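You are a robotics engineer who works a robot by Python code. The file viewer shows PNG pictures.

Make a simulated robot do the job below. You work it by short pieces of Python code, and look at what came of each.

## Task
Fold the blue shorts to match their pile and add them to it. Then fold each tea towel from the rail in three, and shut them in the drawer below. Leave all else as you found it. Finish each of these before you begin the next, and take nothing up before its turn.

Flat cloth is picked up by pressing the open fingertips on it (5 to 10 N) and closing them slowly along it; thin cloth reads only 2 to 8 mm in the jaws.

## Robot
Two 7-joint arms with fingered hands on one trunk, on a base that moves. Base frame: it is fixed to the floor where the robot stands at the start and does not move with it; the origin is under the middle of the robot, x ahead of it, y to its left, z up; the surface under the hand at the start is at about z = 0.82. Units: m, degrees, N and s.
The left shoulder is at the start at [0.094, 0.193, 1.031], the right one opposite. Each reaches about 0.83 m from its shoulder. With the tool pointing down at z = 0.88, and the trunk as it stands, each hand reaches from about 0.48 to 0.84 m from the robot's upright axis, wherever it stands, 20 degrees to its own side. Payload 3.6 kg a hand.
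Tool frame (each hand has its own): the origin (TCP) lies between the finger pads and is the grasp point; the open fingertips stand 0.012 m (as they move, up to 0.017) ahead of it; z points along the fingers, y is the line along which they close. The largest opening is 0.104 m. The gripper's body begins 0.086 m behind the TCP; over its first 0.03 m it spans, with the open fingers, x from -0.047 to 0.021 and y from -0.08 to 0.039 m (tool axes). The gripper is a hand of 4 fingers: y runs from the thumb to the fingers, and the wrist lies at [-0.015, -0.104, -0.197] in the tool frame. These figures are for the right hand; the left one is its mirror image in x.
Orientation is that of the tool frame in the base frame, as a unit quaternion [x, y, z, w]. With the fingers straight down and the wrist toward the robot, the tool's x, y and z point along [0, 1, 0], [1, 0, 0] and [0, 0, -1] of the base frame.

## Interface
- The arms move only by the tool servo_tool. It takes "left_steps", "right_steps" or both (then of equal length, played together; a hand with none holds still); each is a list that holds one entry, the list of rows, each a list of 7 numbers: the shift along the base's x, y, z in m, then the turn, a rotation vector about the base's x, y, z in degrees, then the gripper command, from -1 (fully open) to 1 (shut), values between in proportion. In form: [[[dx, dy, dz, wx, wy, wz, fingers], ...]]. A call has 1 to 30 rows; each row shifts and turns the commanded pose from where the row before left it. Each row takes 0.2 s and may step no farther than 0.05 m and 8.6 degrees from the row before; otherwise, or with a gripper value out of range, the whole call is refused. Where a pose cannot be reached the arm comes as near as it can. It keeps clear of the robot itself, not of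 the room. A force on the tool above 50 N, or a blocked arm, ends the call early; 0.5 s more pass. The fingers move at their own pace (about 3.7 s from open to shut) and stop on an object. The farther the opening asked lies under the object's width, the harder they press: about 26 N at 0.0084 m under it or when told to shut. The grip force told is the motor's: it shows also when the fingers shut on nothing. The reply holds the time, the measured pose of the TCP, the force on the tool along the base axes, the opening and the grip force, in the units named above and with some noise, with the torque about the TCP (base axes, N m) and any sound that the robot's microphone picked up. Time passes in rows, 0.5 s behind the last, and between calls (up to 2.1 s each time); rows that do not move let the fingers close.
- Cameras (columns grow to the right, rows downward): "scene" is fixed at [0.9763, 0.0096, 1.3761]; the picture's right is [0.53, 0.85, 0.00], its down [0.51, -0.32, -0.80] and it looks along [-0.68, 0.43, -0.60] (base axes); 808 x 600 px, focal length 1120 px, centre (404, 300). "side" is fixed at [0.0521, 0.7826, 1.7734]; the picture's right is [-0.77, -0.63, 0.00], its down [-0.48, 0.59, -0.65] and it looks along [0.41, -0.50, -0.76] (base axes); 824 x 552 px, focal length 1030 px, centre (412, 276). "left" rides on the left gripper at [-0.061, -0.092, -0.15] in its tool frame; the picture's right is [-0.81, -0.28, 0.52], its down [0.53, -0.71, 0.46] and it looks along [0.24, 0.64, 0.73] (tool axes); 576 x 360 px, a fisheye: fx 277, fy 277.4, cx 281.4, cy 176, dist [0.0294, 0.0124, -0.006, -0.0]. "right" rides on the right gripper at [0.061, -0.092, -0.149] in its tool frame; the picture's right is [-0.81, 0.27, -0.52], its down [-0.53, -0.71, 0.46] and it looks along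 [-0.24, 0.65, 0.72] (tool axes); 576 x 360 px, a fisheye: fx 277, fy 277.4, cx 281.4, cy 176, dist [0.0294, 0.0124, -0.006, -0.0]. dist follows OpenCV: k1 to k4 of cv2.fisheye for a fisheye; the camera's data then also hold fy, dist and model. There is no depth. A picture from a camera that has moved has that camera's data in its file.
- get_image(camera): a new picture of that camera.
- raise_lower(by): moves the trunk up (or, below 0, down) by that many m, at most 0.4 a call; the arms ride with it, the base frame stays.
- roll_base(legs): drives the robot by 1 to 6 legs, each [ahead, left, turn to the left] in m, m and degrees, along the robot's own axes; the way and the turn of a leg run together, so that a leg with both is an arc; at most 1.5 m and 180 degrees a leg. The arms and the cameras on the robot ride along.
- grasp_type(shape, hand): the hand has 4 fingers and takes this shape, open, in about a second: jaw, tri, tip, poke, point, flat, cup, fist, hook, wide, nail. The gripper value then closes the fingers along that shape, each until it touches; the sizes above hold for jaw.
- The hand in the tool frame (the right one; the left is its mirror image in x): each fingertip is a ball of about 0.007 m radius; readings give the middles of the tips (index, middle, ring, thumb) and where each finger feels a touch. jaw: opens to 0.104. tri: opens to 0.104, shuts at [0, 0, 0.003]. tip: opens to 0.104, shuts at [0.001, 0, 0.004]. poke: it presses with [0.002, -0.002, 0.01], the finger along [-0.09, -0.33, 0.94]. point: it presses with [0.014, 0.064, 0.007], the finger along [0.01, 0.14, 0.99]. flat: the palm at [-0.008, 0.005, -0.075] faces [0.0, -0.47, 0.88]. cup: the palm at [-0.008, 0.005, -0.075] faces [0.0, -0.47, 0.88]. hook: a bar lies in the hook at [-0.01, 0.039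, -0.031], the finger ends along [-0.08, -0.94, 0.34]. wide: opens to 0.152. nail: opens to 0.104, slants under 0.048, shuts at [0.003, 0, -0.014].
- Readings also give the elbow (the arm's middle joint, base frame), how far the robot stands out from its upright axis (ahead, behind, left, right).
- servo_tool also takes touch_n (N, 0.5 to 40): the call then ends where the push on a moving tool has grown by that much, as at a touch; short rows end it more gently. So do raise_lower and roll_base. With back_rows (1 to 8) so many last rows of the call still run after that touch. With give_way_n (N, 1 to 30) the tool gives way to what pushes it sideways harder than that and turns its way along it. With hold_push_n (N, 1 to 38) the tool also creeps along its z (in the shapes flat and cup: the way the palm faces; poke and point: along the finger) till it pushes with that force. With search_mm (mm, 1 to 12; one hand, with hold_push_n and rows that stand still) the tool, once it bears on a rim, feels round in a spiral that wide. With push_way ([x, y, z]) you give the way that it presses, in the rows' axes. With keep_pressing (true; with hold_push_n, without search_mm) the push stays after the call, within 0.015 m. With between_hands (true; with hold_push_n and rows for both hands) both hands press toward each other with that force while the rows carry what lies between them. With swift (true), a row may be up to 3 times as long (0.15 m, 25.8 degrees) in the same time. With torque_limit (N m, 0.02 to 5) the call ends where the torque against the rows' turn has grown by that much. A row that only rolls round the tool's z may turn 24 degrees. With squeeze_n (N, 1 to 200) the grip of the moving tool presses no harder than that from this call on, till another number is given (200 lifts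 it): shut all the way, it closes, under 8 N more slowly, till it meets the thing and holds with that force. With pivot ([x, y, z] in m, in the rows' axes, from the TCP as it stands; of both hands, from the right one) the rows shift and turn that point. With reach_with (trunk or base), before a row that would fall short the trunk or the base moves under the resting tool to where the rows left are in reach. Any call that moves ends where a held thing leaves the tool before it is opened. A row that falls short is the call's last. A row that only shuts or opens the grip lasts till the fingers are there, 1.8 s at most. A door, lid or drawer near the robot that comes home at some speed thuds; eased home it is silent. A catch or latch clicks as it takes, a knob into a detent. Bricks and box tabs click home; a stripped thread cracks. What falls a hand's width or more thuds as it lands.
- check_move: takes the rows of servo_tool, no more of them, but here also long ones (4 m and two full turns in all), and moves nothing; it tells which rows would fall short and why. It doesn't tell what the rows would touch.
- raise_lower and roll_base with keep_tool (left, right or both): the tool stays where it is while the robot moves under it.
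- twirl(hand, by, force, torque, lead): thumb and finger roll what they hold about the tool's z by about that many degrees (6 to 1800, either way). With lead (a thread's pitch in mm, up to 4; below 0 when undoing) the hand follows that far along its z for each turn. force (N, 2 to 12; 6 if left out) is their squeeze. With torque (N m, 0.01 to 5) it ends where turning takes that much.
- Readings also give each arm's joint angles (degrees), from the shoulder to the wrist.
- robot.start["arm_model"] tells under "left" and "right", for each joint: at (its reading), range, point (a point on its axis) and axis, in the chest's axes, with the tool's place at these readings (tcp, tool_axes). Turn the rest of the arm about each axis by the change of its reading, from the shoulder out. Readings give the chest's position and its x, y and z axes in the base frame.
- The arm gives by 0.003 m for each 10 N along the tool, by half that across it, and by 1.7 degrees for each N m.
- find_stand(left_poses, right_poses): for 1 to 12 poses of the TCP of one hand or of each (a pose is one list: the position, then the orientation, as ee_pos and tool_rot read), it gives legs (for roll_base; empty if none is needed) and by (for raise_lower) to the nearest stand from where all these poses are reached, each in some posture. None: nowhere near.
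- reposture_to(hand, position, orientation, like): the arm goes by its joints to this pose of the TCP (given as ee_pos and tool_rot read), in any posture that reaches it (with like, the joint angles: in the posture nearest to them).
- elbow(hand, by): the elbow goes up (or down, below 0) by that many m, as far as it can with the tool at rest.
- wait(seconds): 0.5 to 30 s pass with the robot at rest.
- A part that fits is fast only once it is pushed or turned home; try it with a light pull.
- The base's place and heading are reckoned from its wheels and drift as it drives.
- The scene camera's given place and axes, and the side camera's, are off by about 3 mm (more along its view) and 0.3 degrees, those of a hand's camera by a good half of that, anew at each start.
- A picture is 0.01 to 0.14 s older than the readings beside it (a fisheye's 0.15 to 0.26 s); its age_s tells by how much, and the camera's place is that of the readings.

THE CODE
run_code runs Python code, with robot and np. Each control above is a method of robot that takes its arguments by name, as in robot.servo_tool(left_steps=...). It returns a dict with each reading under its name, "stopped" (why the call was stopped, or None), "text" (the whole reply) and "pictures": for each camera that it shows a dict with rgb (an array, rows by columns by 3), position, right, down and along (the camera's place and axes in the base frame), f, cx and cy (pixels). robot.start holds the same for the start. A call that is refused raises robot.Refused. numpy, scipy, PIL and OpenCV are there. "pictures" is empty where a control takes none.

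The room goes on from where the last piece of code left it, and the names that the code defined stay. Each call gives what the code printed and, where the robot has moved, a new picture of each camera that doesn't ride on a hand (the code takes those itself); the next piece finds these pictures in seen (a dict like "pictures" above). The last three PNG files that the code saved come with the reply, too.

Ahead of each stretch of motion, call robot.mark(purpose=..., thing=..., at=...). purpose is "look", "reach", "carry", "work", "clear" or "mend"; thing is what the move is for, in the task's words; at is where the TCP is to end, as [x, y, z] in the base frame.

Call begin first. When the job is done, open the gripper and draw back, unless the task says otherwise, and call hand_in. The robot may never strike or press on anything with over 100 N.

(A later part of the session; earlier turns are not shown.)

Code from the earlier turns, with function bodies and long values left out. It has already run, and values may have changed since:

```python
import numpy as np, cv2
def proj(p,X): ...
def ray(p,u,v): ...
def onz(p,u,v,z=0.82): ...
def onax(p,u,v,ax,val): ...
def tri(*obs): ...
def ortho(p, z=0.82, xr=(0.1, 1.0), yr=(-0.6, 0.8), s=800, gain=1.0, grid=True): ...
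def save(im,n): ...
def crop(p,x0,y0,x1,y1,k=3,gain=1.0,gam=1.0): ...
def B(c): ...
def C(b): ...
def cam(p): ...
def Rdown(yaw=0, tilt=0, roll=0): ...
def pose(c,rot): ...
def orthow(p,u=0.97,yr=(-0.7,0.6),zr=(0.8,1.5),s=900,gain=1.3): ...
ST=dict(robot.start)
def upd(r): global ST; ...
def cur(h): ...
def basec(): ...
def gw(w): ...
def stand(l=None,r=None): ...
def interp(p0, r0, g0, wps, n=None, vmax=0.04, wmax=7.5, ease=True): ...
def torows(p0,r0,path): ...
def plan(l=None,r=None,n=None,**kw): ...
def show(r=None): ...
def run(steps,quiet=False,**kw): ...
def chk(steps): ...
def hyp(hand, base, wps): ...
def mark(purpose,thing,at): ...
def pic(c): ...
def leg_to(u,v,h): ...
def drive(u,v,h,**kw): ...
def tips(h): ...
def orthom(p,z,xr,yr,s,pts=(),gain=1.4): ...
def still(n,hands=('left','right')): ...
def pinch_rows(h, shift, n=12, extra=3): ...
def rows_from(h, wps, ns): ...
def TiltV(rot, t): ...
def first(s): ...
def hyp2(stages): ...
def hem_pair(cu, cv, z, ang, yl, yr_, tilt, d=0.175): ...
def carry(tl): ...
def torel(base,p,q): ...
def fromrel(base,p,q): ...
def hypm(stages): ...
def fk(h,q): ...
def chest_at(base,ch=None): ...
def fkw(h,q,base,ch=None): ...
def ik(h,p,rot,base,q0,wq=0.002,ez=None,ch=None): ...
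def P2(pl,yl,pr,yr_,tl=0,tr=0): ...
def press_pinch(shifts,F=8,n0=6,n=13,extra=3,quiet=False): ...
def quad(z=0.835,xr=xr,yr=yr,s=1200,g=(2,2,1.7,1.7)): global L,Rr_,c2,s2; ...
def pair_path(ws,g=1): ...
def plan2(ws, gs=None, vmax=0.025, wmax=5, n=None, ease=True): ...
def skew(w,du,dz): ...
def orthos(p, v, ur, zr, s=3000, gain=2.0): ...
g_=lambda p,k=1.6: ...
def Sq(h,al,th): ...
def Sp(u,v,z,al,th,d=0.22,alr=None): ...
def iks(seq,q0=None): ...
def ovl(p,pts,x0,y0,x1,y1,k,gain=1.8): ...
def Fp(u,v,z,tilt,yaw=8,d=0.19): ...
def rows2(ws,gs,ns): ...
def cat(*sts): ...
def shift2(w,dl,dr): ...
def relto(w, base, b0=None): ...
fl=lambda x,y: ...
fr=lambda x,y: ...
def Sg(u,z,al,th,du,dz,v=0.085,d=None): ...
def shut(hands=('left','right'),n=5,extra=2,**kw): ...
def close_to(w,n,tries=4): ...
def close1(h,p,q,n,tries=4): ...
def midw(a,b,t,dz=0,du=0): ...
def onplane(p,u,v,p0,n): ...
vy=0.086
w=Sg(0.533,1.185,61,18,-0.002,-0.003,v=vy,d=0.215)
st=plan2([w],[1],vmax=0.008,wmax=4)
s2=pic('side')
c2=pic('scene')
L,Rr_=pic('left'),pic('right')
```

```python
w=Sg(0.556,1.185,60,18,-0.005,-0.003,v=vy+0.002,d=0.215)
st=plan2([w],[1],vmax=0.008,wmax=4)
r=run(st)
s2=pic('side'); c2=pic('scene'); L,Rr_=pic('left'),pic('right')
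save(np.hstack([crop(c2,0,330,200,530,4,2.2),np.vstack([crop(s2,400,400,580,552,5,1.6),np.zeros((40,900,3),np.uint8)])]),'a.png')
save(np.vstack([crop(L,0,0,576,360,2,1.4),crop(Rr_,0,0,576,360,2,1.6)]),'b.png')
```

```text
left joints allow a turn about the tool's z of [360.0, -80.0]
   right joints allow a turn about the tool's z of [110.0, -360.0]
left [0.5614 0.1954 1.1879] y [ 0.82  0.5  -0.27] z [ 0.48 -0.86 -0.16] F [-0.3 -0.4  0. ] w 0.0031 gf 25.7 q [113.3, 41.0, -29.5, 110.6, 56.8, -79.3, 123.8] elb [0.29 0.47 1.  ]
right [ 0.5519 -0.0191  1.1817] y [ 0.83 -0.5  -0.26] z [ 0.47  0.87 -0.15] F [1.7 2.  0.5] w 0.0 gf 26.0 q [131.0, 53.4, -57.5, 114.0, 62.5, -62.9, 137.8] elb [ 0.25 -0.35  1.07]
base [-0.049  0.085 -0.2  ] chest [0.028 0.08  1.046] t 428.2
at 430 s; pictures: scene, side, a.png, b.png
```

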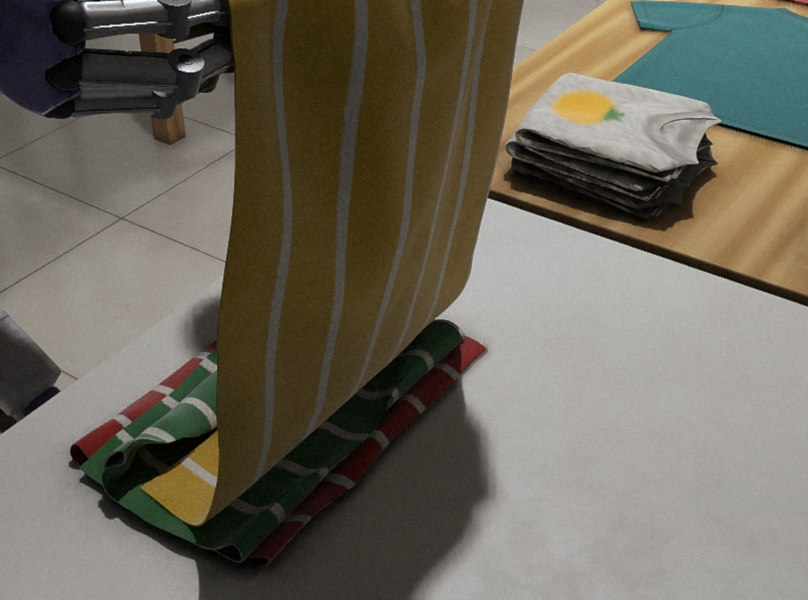

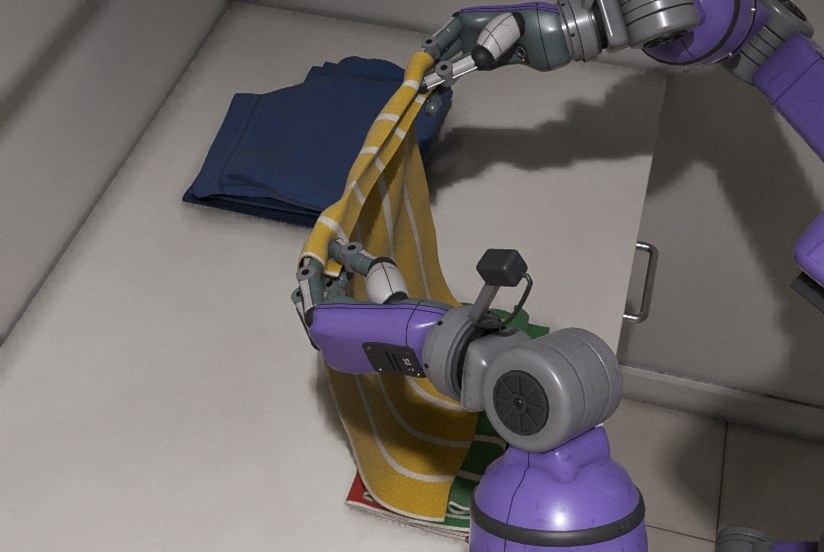

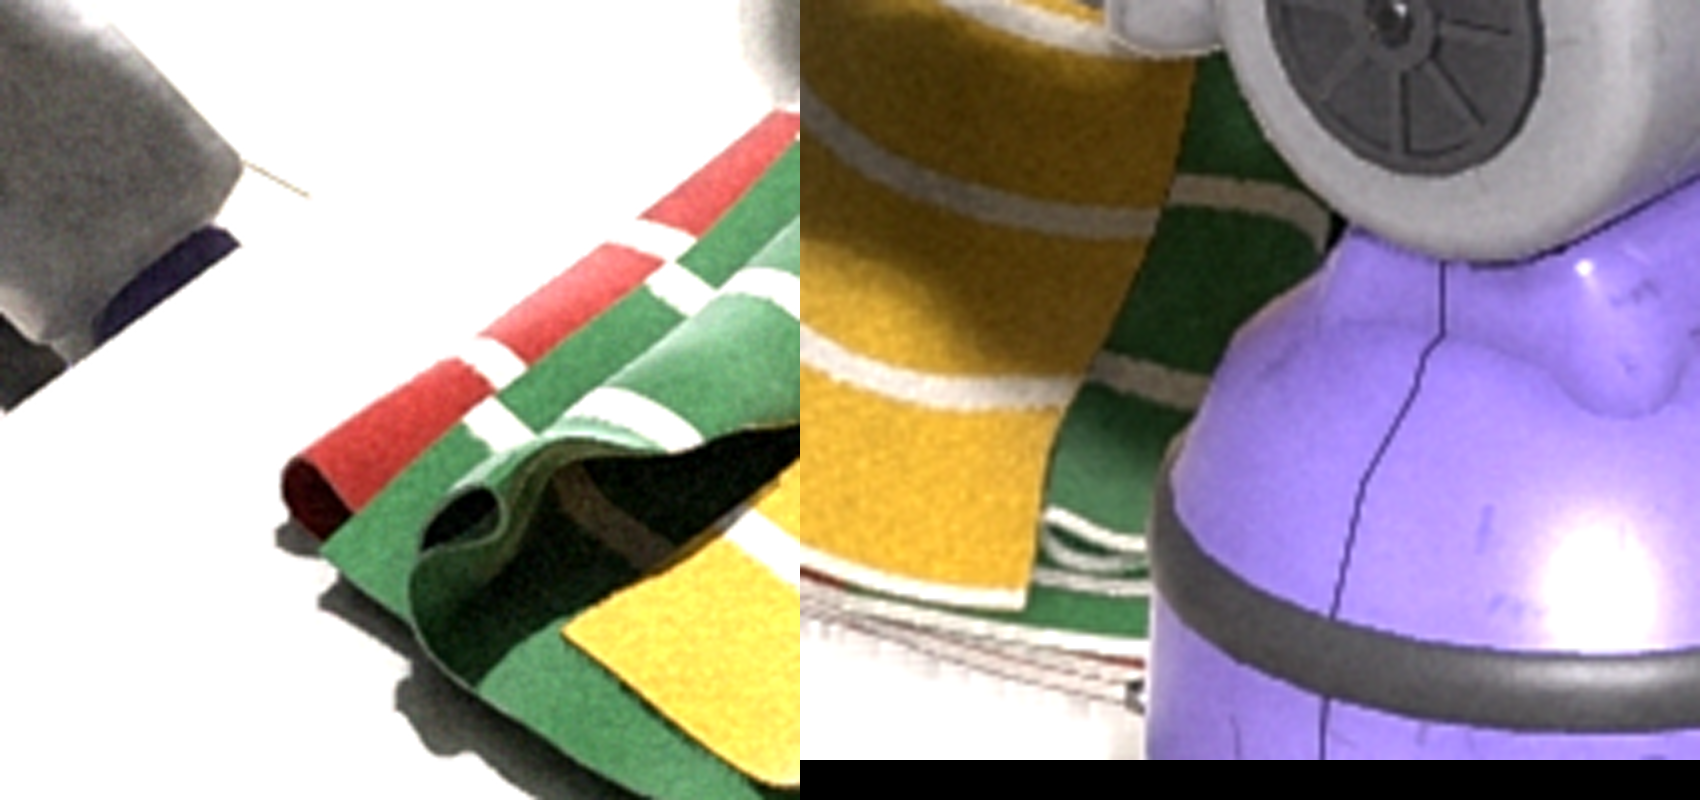

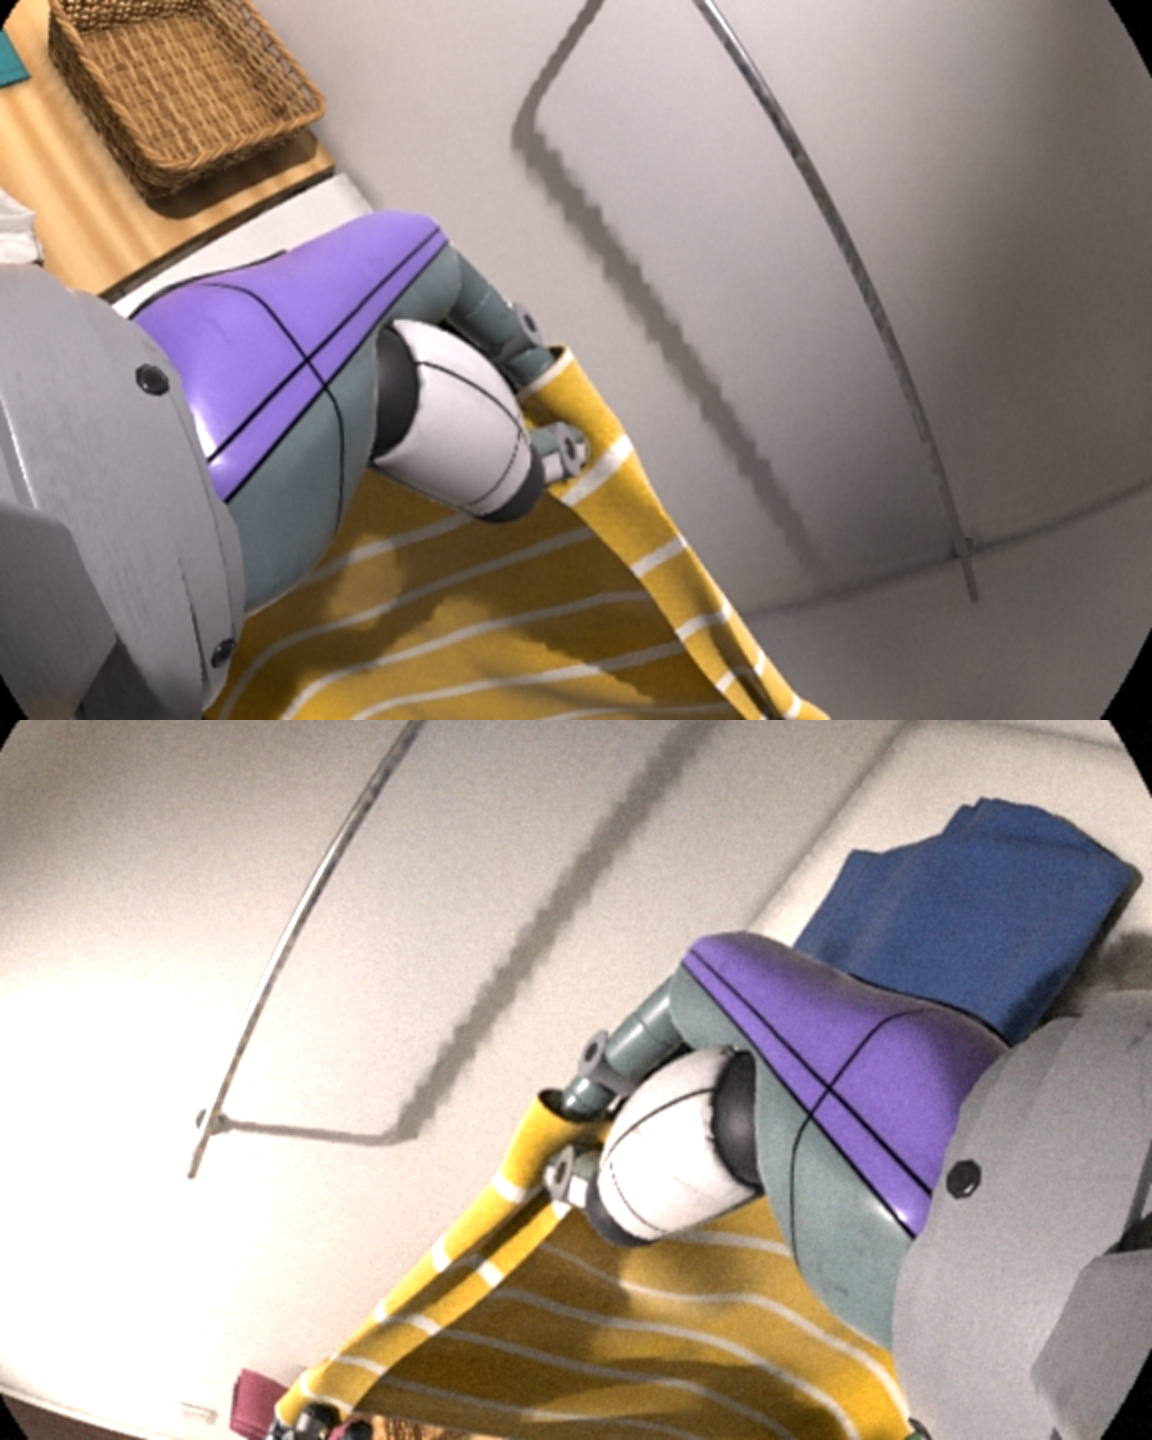

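```python
bZ=(0.14,0.06,0); vy=0.068; Dg=0.215
hovZ=Sg(0.567,1.29,66,15,0.001,-0.002,v=vy+0.006)
layZ=[Sg(0.567,1.238,66,15,0.001,-0.002,v=vy+0.006),Sg(0.614,1.198,65,17,0.001,-0.002,v=vy+0.006),Sg(0.768,1.068,59,24,0.001,-0.002,v=vy+0.004,d=0.214),Sg(0.930,0.945,53,30,0.001,-0.001,v=vy+0.002,d=0.212)]
backZ=[Sp(0.924,vy,0.918,52,39,0.211),Sp(0.868,vy,0.906,48,55,0.209),Sp(0.81,vy,0.882,44,72,0.207),Sp(0.766,vy,0.852,40,82,0.205)]
qr=ST['right_joint angles']
iks([(tuple(basec().round(3).tolist()),[hovZ]),(bZ,[hovZ]+layZ+backZ)])
print()
iks([(tuple(basec().round(3).tolist()),[hovZ]),(bZ,[hovZ]+layZ+backZ)],q0={'left':qr})
print(hyp2([(bZ,[hovZ]+layZ+backZ)]))
```

```text
(-0.049, 0.085, -0.2) [0.57 0.07 1.29] [129, 32, -29, 93, 62, -80, 115] e0.0 el[0.32 0.43 1.07] | [140, 46, -52, 92, 77, -65, 118] e0.0 el[ 0.27 -0.32  1.1 ]
(0.14, 0.06, 0) [0.57 0.07 1.29] [133, 46, -18, 123, 80, -97, 137] e0.0 el[0.45 0.47 1.08] | [150, 57, -45, 124, 85, -79, 144] e0.0 el[ 0.4  -0.38  1.12]
(0.14, 0.06, 0) [0.57 0.07 1.24] [121, 50, -14, 133, 79, -93, 139] e0.0 el[0.44 0.49 1.04] | [143, 64, -45, 134, 82, -73, 148] e0.0 el[ 0.38 -0.4   1.1 ]
(0.14, 0.06, 0) [0.61 0.07 1.2 ] [111, 51, -16, 132, 72, -88, 135] e0.0 el[0.44 0.49 1.01] | [136, 64, -50, 133, 74, -68, 147] e0.0 el[ 0.39 -0.4   1.07]
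(0.14, 0.06, 0) [0.77 0.07 1.07] [97, 44, -30, 116, 52, -72, 125] e0.0 el[0.45 0.46 0.94] | [120, 55, -63, 116, 54, -57, 143] e0.0 el[ 0.44 -0.37  1.02]
(0.14, 0.06, 0) [0.93 0.07 0.94] [100, 27, -41, 75, 43, -55, 111] e0.0 el[0.5  0.38 0.93] | [115, 34, -71, 74, 52, -43, 128] e0.0 el[ 0.51 -0.28  0.99]
(0.14, 0.06, 0) [0.92 0.07 0.92] [102, 26, -42, 71, 46, -62, 111] e0.0 el[0.51 0.37 0.93] | [116, 32, -71, 71, 59, -50, 125] e0.0 el[ 0.51 -0.28  0.99]
(0.14, 0.06, 0) [0.87 0.07 0.91] [105, 27, -44, 78, 51, -83, 120] e0.0 el[0.51 0.38 0.95] | [120, 34, -72, 78, 67, -69, 130] e0.0 el[ 0.51 -0.28  1.01]
(0.14, 0.06, 0) [0.81 0.07 0.88] [107, 27, -46, 80, 58, -101, 126] e0.0 el[0.51 0.37 0.95] | [122, 33, -74, 79, 76, -85, 134] e0.0 el[ 0.51 -0.28  1.02]
(0.14, 0.06, 0) [0.77 0.07 0.85] [105, 27, -48, 83, 61, -109, 131] e0.0 el[0.51 0.37 0.94] | [122, 32, -76, 82, 80, -93, 138] e0.0 el[ 0.51 -0.28  1.01]

(-0.049, 0.085, -0.2) [0.57 0.07 1.29] [141, 44, -53, 93, 75, -65, 121] e0.0 el[0.27 0.48 1.11] | [140, 46, -52, 92, 77, -65, 118] e0.0 el[ 0.27 -0.32  1.1 ]
(0.14, 0.06, 0) [0.57 0.07 1.29] [149, 62, -43, 123, 89, -78, 139] e0.0 el[0.38 0.52 1.11] | [150, 57, -45, 124, 85, -79, 144] e0.0 el[ 0.4  -0.38  1.12]
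(0.14, 0.06, 0) [0.57 0.07 1.24] [142, 69, -44, 133, 87, -70, 142] e0.0 el[0.35 0.54 1.09] | [143, 64, -45, 134, 82, -73, 148] e0.0 el[ 0.38 -0.4   1.1 ]
(0.14, 0.06, 0) [0.61 0.07 1.2 ] [135, 70, -49, 132, 79, -65, 141] e0.0 el[0.36 0.54 1.07] | [136, 64, -50, 133, 74, -68, 147] e0.0 el[ 0.39 -0.4   1.07]
(0.14, 0.06, 0) [0.77 0.07 1.07] [120, 58, -62, 116, 58, -55, 139] e0.0 el[0.42 0.5  1.02] | [120, 55, -63, 116, 54, -57, 143] e0.0 el[ 0.44 -0.37  1.02]
(0.14, 0.06, 0) [0.93 0.07 0.94] [115, 36, -70, 75, 55, -42, 125] e0.0 el[0.5  0.41 0.99] | [115, 34, -71, 74, 52, -43, 128] e0.0 el[ 0.51 -0.28  0.99]
(0.14, 0.06, 0) [0.92 0.07 0.92] [116, 34, -71, 71, 61, -49, 123] e0.0 el[0.51 0.4  0.99] | [116, 32, -71, 71, 59, -50, 125] e0.0 el[ 0.51 -0.28  0.99]
(0.14, 0.06, 0) [0.87 0.07 0.91] [120, 36, -73, 78, 68, -69, 129] e0.0 el[0.5  0.41 1.01] | [120, 34, -72, 78, 67, -69, 130] e0.0 el[ 0.51 -0.28  1.01]
(0.14, 0.06, 0) [0.81 0.07 0.88] [122, 35, -74, 80, 77, -85, 132] e0.0 el[0.51 0.41 1.02] | [122, 33, -74, 79, 76, -85, 134] e0.0 el[ 0.51 -0.28  1.02]
(0.14, 0.06, 0) [0.77 0.07 0.85] [122, 34, -76, 83, 81, -93, 137] e0.0 el[0.51 0.41 1.02] | [122, 32, -76, 82, 80, -93, 138] e0.0 el[ 0.51 -0.28  1.01]
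every row is in reach
at 430 s; pictures: scene, side
```

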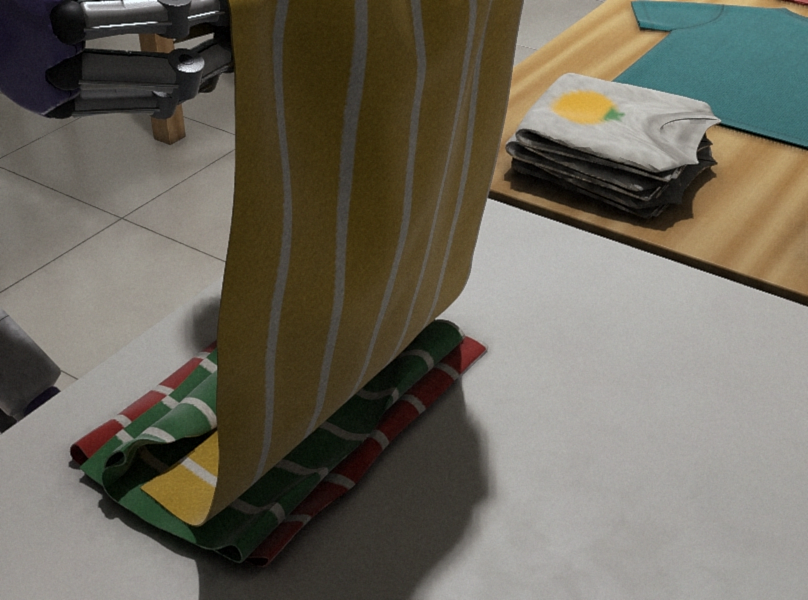

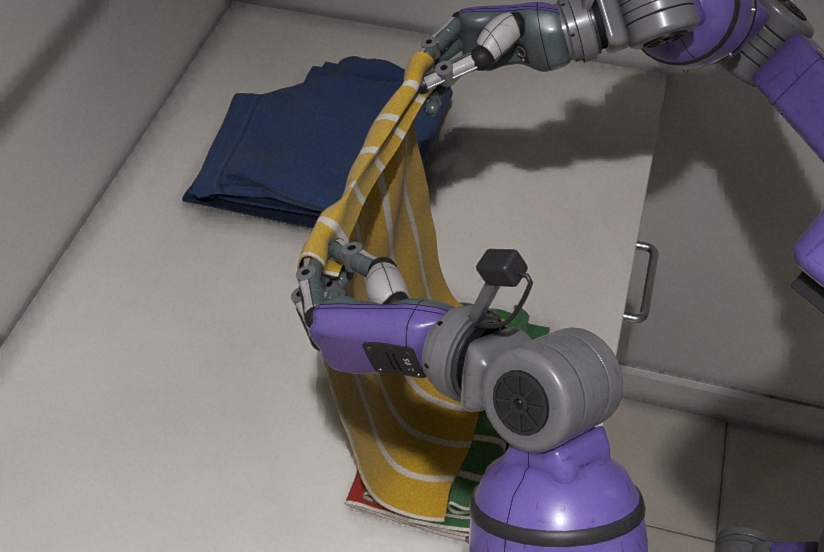

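```python
mark('mend','yellow tea towel',hovZ[0])
r=upd(robot.elbow(hand='left',by=0.07)); show(r)
w=Sg(0.535,1.25,63,16,0.0,-0.002,v=0.084)
st=plan2([w,hovZ],[1,1],vmax=0.018,wmax=4)
t=chk(st)
if t.startswith('every'): r=run(st)
```

```text
left [0.5611 0.1957 1.1877] y [ 0.82  0.5  -0.27] z [ 0.48 -0.86 -0.16] F [-0.2 -0.5 -0.1] w 0.0031 gf 25.6 q [134.6, 55.4, -61.4, 110.7, 66.4, -60.2, 134.8] elb [0.24 0.51 1.08]
right [ 0.5516 -0.0191  1.1815] y [ 0.83 -0.5  -0.26] z [ 0.47  0.87 -0.15] F [1.8 2.1 0.6] w 0.0 gf 26.6 q [130.9, 53.5, -57.5, 114.1, 62.4, -62.9, 137.9] elb [ 0.25 -0.35  1.07]
base [-0.049  0.085 -0.2  ] chest [0.028 0.08  1.046] t 430.9
check: every row is in reach
left fingertips at the last pose, as now bent (base frame): [[0.456, 0.402, 1.295], [0.447, 0.399, 1.28], [0.44, 0.397, 1.264], [0.445, 0.399, 1.293]]
right fingertips at the last pose, as now bent (base frame): [[0.542, 0.206, 1.293], [0.538, 0.203, 1.275], [0.528, 0.198, 1.261], [0.536, 0.199, 1.287]]
   left joints allow a turn about the tool's z of [60.0, -90.0]
   right joints allow a turn about the tool's z of [90.0, -60.0]
left [0.5658 0.1811 1.2921] y [ 0.88  0.41 -0.24] z [ 0.39 -0.91 -0.1 ] F [ 0.4 -0.6 -0.7] w 0.0031 gf 26.0 q [143.1, 45.8, -56.8, 93.4, 77.0, -62.4, 121.5] elb [0.26 0.48 1.12]
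right [ 0.568  -0.0336  1.2882] y [ 0.88 -0.41 -0.24] z [ 0.4   0.91 -0.11] F [1.7 2.  0.6] w 0.0 gf 26.0 q [140.2, 46.1, -53.0, 93.3, 76.4, -64.0, 119.2] elb [ 0.27 -0.32  1.11]
base [-0.049  0.085 -0.2  ] chest [0.028 0.08  1.046] t 433.7
at 434 s; pictures: scene, side
```

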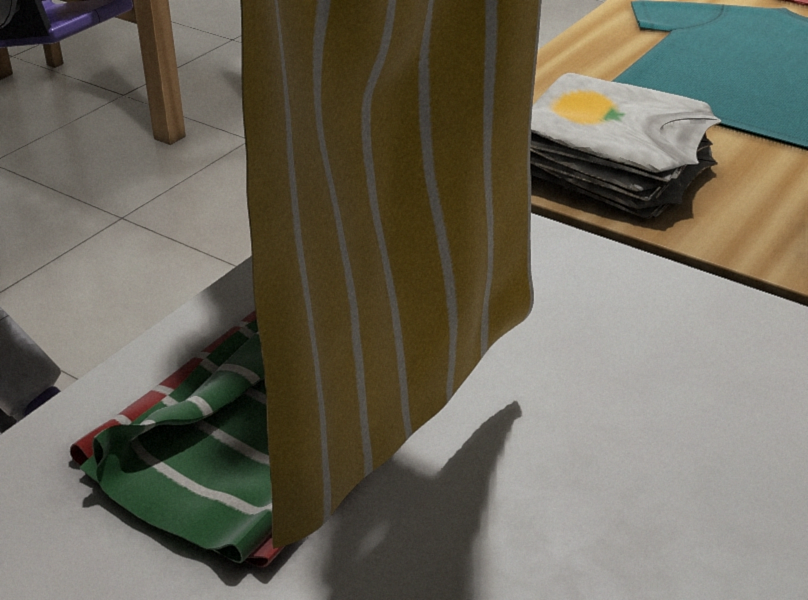

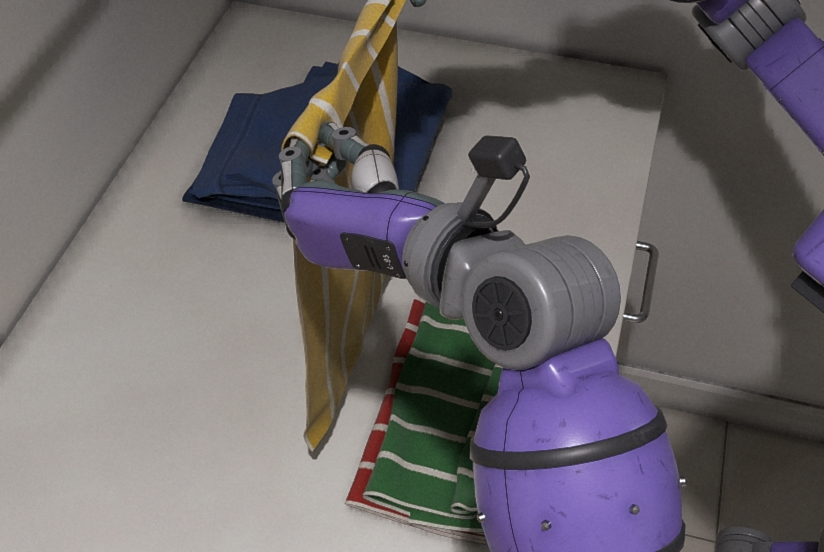

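```python
r=drive(0.13,0.062,0,keep_tool='both')
s2=pic('side'); c2=pic('scene')
save(np.hstack([crop(c2,230,250,560,580,3,2.0),np.vstack([crop(s2,270,300,420,498,5,1.6)])]),'a.png')
```

```text
left [0.5661 0.1807 1.2921] y [ 0.88  0.4  -0.24] z [ 0.39 -0.92 -0.11] F [ 0.  -0.2 -0.1] w 0.0031 gf 26.2 q [151.0, 63.3, -48.5, 121.7, 89.5, -74.3, 137.8] elb [0.36 0.52 1.12]
right [ 0.5672 -0.0348  1.2881] y [ 0.88 -0.41 -0.24] z [ 0.4   0.91 -0.11] F [1.6 2.2 0.5] w 0.0 gf 26.3 q [149.0, 57.3, -46.2, 124.0, 83.6, -77.9, 143.9] elb [ 0.39 -0.39  1.13]
base [0.129 0.059 0.1  ] chest [0.207 0.058 1.046] t 439.6
at 440 s; pictures: scene, side, a.png
```

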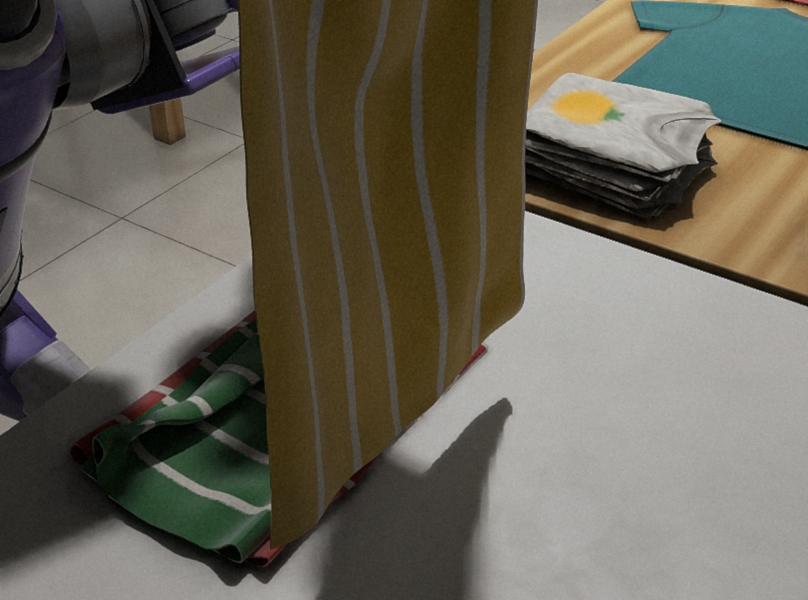

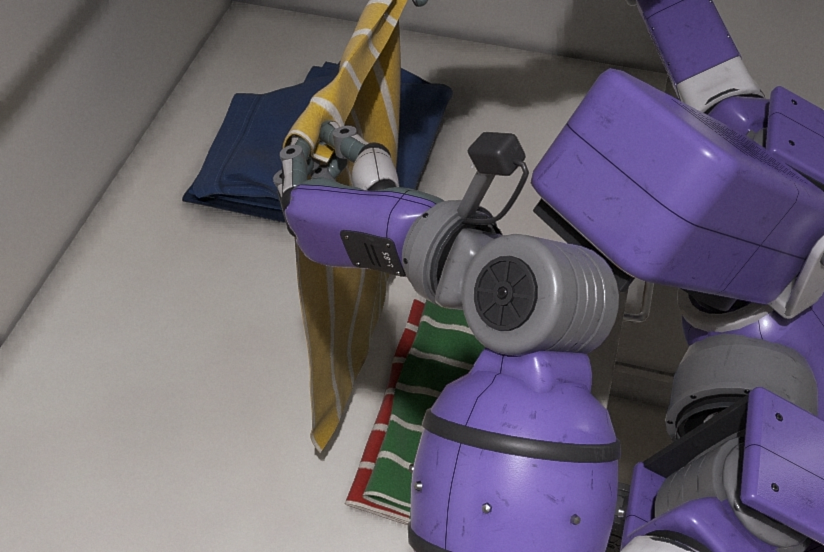

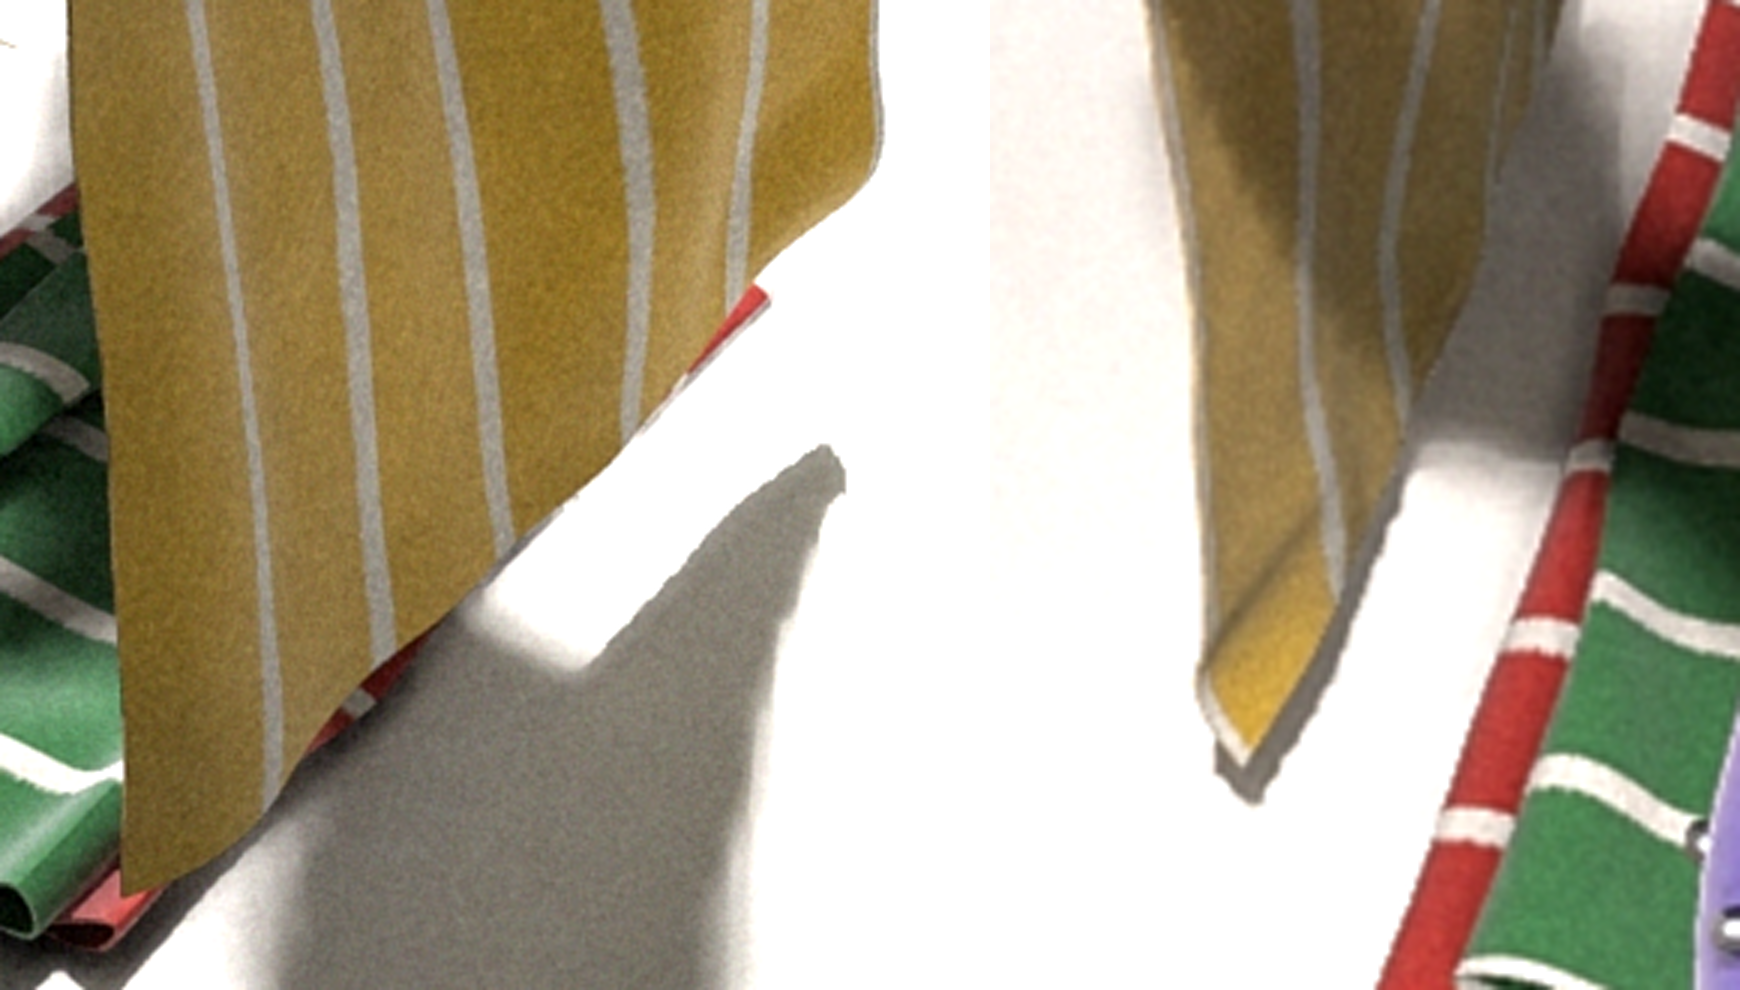

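```python
X=tri((s2,270+(1248-990)/5,300+765/5),(c2,230+868/3,250+182/3)); print(X)
print(tri((s2,270+(1340-990)/5,300+598/5),(c2,230+735/3,250+308/3)))
print(tri((s2,270+(1405-990)/5,300+425/5),(c2,230+630/3,250+442/3)))
for z in (0.876,):
    print(z,[onz(c2,230+x/3,250+y/3,z).round(3).tolist() for x,y in [(868,182),(735,308),(630,442),(505,555),(382,660),(272,808),(122,897)]])
```

```text
(array([0.5977, 0.2011, 0.8799]), [[-2.5, 0.4], [-3.6, -0.2]])
(array([0.5923, 0.1522, 0.8706]), [[-0.2, -0.0], [-0.4, 0.1]])
(array([0.5939, 0.1036, 0.8648]), [[-0.2, -0.0], [-0.4, 0.0]])
0.876 [[0.598, 0.207, 0.876], [0.596, 0.146, 0.876], [0.601, 0.093, 0.876], [0.598, 0.047, 0.876], [0.595, 0.007, 0.876], [0.6, -0.038, 0.876], [0.59, -0.072, 0.876]]
at 440 s; pictures: none, as the robot has not moved
```

```python
layZ=[Sg(0.576,1.238,66,15,0.001,-0.002,v=vy+0.006),Sg(0.620,1.198,65,17,0.001,-0.002,v=vy+0.006),Sg(0.772,1.068,59,24,0.001,-0.002,v=vy+0.004,d=0.214),Sg(0.930,0.945,53,30,0.001,-0.001,v=vy+0.002,d=0.212)]
st=plan2(layZ[:3],[1,1,1],vmax=0.02,wmax=4)
t=chk(st)
if t.startswith('every'):
    mark('work','yellow tea towel',layZ[-1][0])
    r=run(st)
    L,Rr_=pic('left'),pic('right')
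    save(np.vstack([crop(L,0,0,576,360,2,1.2),crop(Rr_,0,0,576,360,2,1.3)]),'b.png')
```

```text
check: every row is in reach
left fingertips at the last pose, as now bent (base frame): [[0.644, 0.485, 1.071], [0.633, 0.481, 1.057], [0.624, 0.477, 1.043], [0.633, 0.48, 1.07]]
right fingertips at the last pose, as now bent (base frame): [[0.731, 0.287, 1.069], [0.724, 0.283, 1.053], [0.712, 0.278, 1.04], [0.724, 0.281, 1.063]]
   left joints allow a turn about the tool's z of [360.0, -120.0]
   right joints allow a turn about the tool's z of [120.0, -360.0]
left [0.7715 0.1788 1.0704] y [ 0.79  0.51 -0.34] z [ 0.47 -0.86 -0.21] F [ 0.2 -0.6 -0.3] w 0.0031 gf 25.6 q [122.6, 57.6, -66.4, 112.3, 58.0, -51.7, 138.1] elb [0.41 0.5  1.03]
right [ 0.7732 -0.0353  1.066 ] y [ 0.78 -0.52 -0.35] z [ 0.47  0.86 -0.21] F [2.  1.5 0.7] w 0.0 gf 26.1 q [119.5, 52.6, -63.1, 112.6, 53.6, -56.1, 140.8] elb [ 0.43 -0.37  1.02]
base [0.129 0.059 0.1  ] chest [0.207 0.058 1.045] t 444.4
at 445 s; pictures: scene, side, b.png
```

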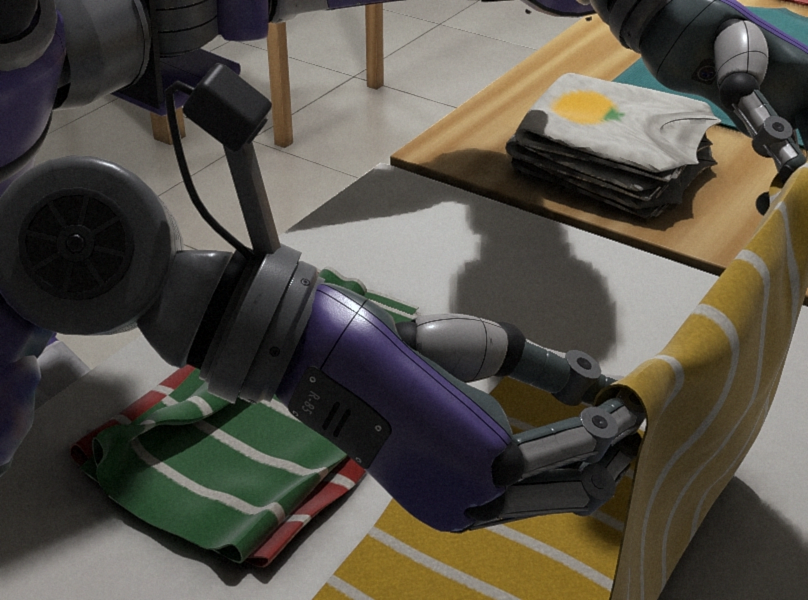

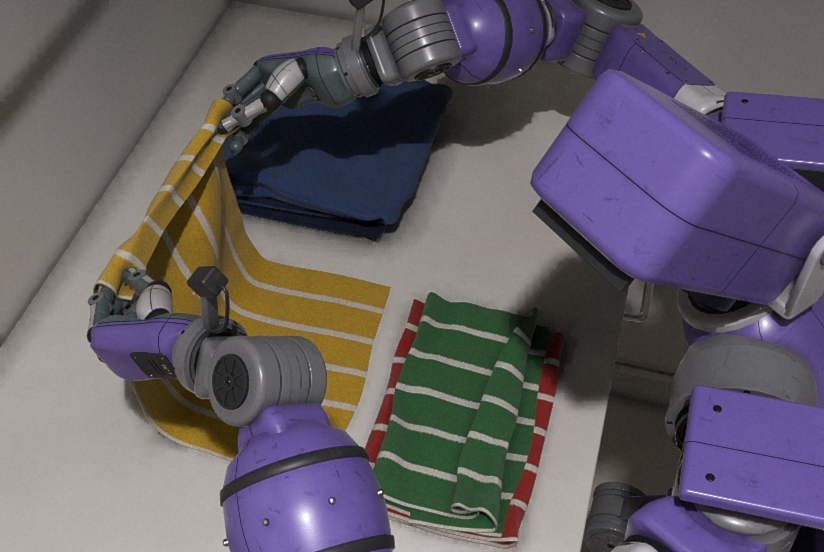

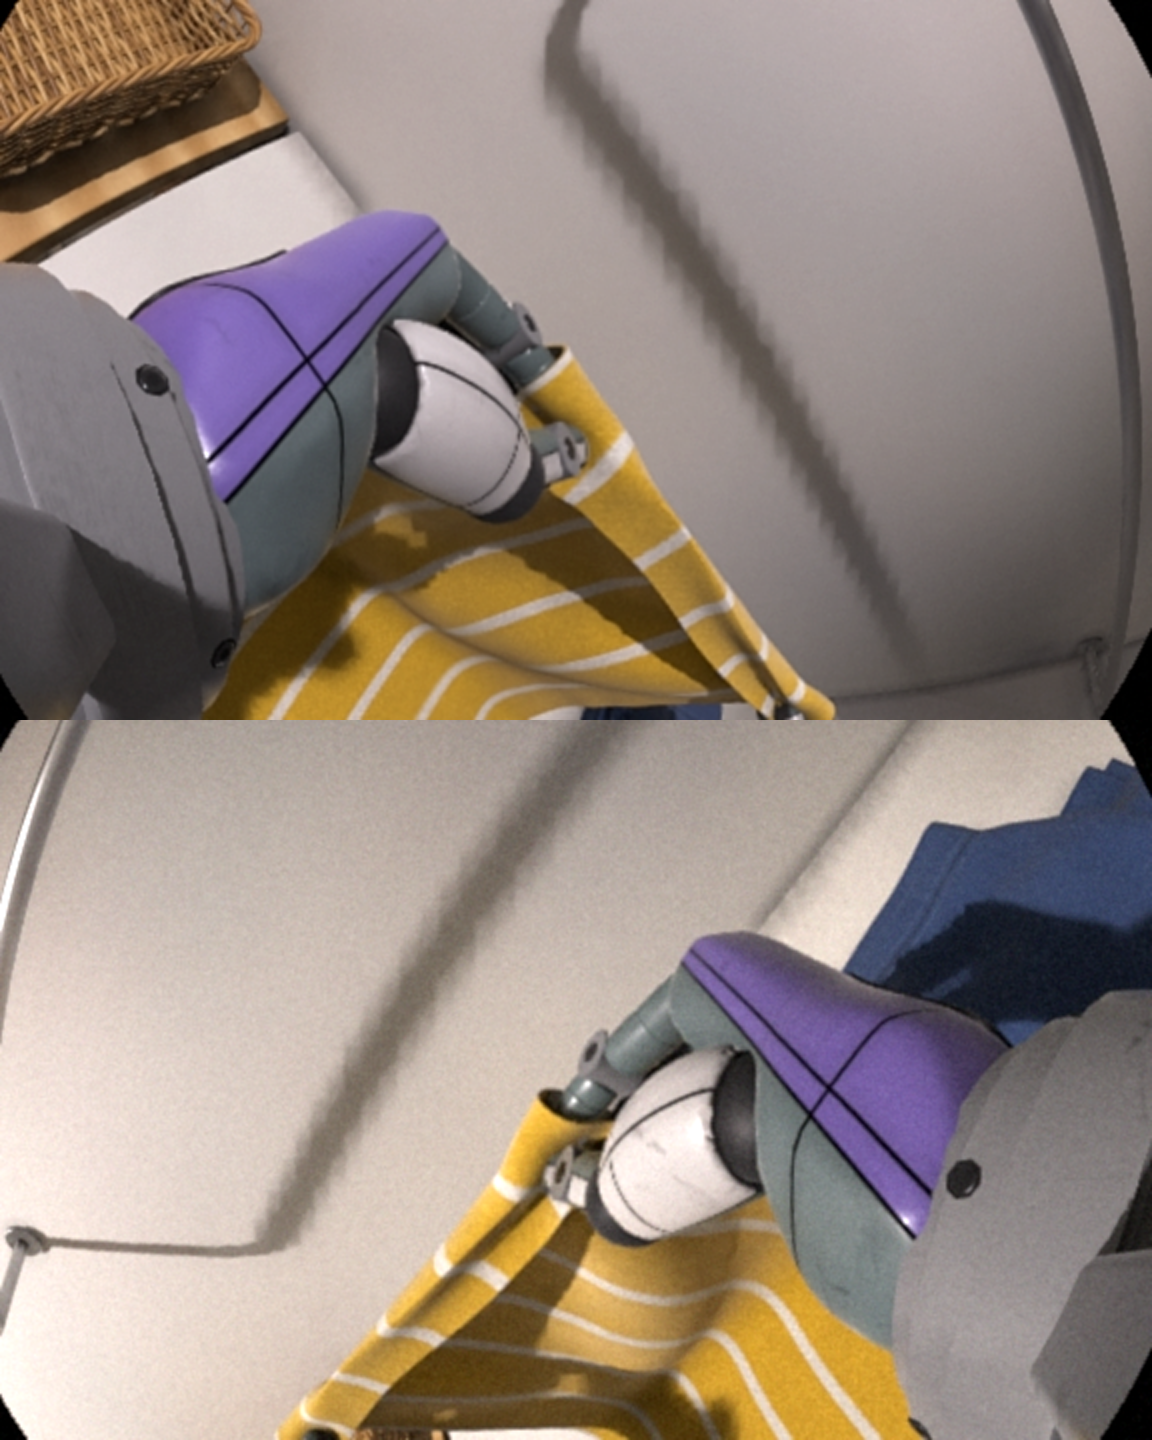

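```python
s2=pic('side'); c2=pic('scene')
print(onz(s2,390,287,0.822),onz(s2,346,428,0.822),onz(c2,313,599,0.822),onz(c2,390,500,0.822),onz(c2,503,376,0.822))
print(onz(s2,300,268,0.822),onz(s2,235,457,0.822),onz(s2,180,441,0.822))
```

```text
[ 0.60444692 -0.07288876  0.822     ] [0.59472485 0.13138359 0.822     ] [ 0.60390885 -0.0545076   0.822     ] [0.59655501 0.03907338 0.822     ] [0.59552321 0.19212752 0.822     ]
[ 0.71947555 -0.07288453  0.822     ] [0.69706904 0.19684843 0.822     ] [0.76122774 0.1941153  0.822     ]
at 445 s; pictures: none, as the robot has not moved
```

```python
backZ=[Sg(0.933,0.945,53,30,0.002,-0.001,v=vy+0.002,d=0.212),Sg(0.927,0.918,52,39,0.003,0,v=vy,d=0.211),Sg(0.871,0.906,48,55,0.003,0,v=vy-0.002,d=0.209),Sg(0.813,0.882,44,72,0.003,0,v=vy-0.003,d=0.207)]
st=plan2(backZ,[1]*4,vmax=0.018,wmax=4.5)
t=chk(st)
if t.startswith('every'):
    r=run(st)
    save(quad(0.825,(0.55,1.0),(-0.15,0.3),1500,g=(2,2,1.3,1.3)),'a.png')
```

```text
check: every row is in reach
left fingertips at the last pose, as now bent (base frame): [[0.677, 0.492, 0.872], [0.662, 0.484, 0.872], [0.646, 0.476, 0.87], [0.671, 0.487, 0.881]]
right fingertips at the last pose, as now bent (base frame): [[0.771, 0.299, 0.876], [0.755, 0.291, 0.871], [0.738, 0.286, 0.872], [0.762, 0.294, 0.88]]
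   left joints allow a turn about the tool's z of [90.0, -50.0]
   right joints allow a turn about the tool's z of [50.0, -90.0]
left [0.8092 0.1687 0.8813] y [ 0.21  0.72 -0.66] z [ 0.22 -0.69 -0.69] F [-0.3 -0.2 -0.6] w 0.0031 gf 26.0 q [123.9, 33.1, -77.2, 75.6, 78.9, -83.1, 130.6] elb [0.5  0.4  1.03]
right [ 0.8156 -0.0382  0.8826] y [ 0.22 -0.72 -0.66] z [ 0.22  0.69 -0.68] F [1.9 0.9 0.3] w 0.0002 gf 25.4 q [122.0, 30.1, -73.3, 73.5, 75.6, -84.8, 130.4] elb [ 0.51 -0.27  1.02]
base [0.129 0.059 0.1  ] chest [0.207 0.058 1.046] t 450.5
at 451 s; pictures: scene, side, a.png
```

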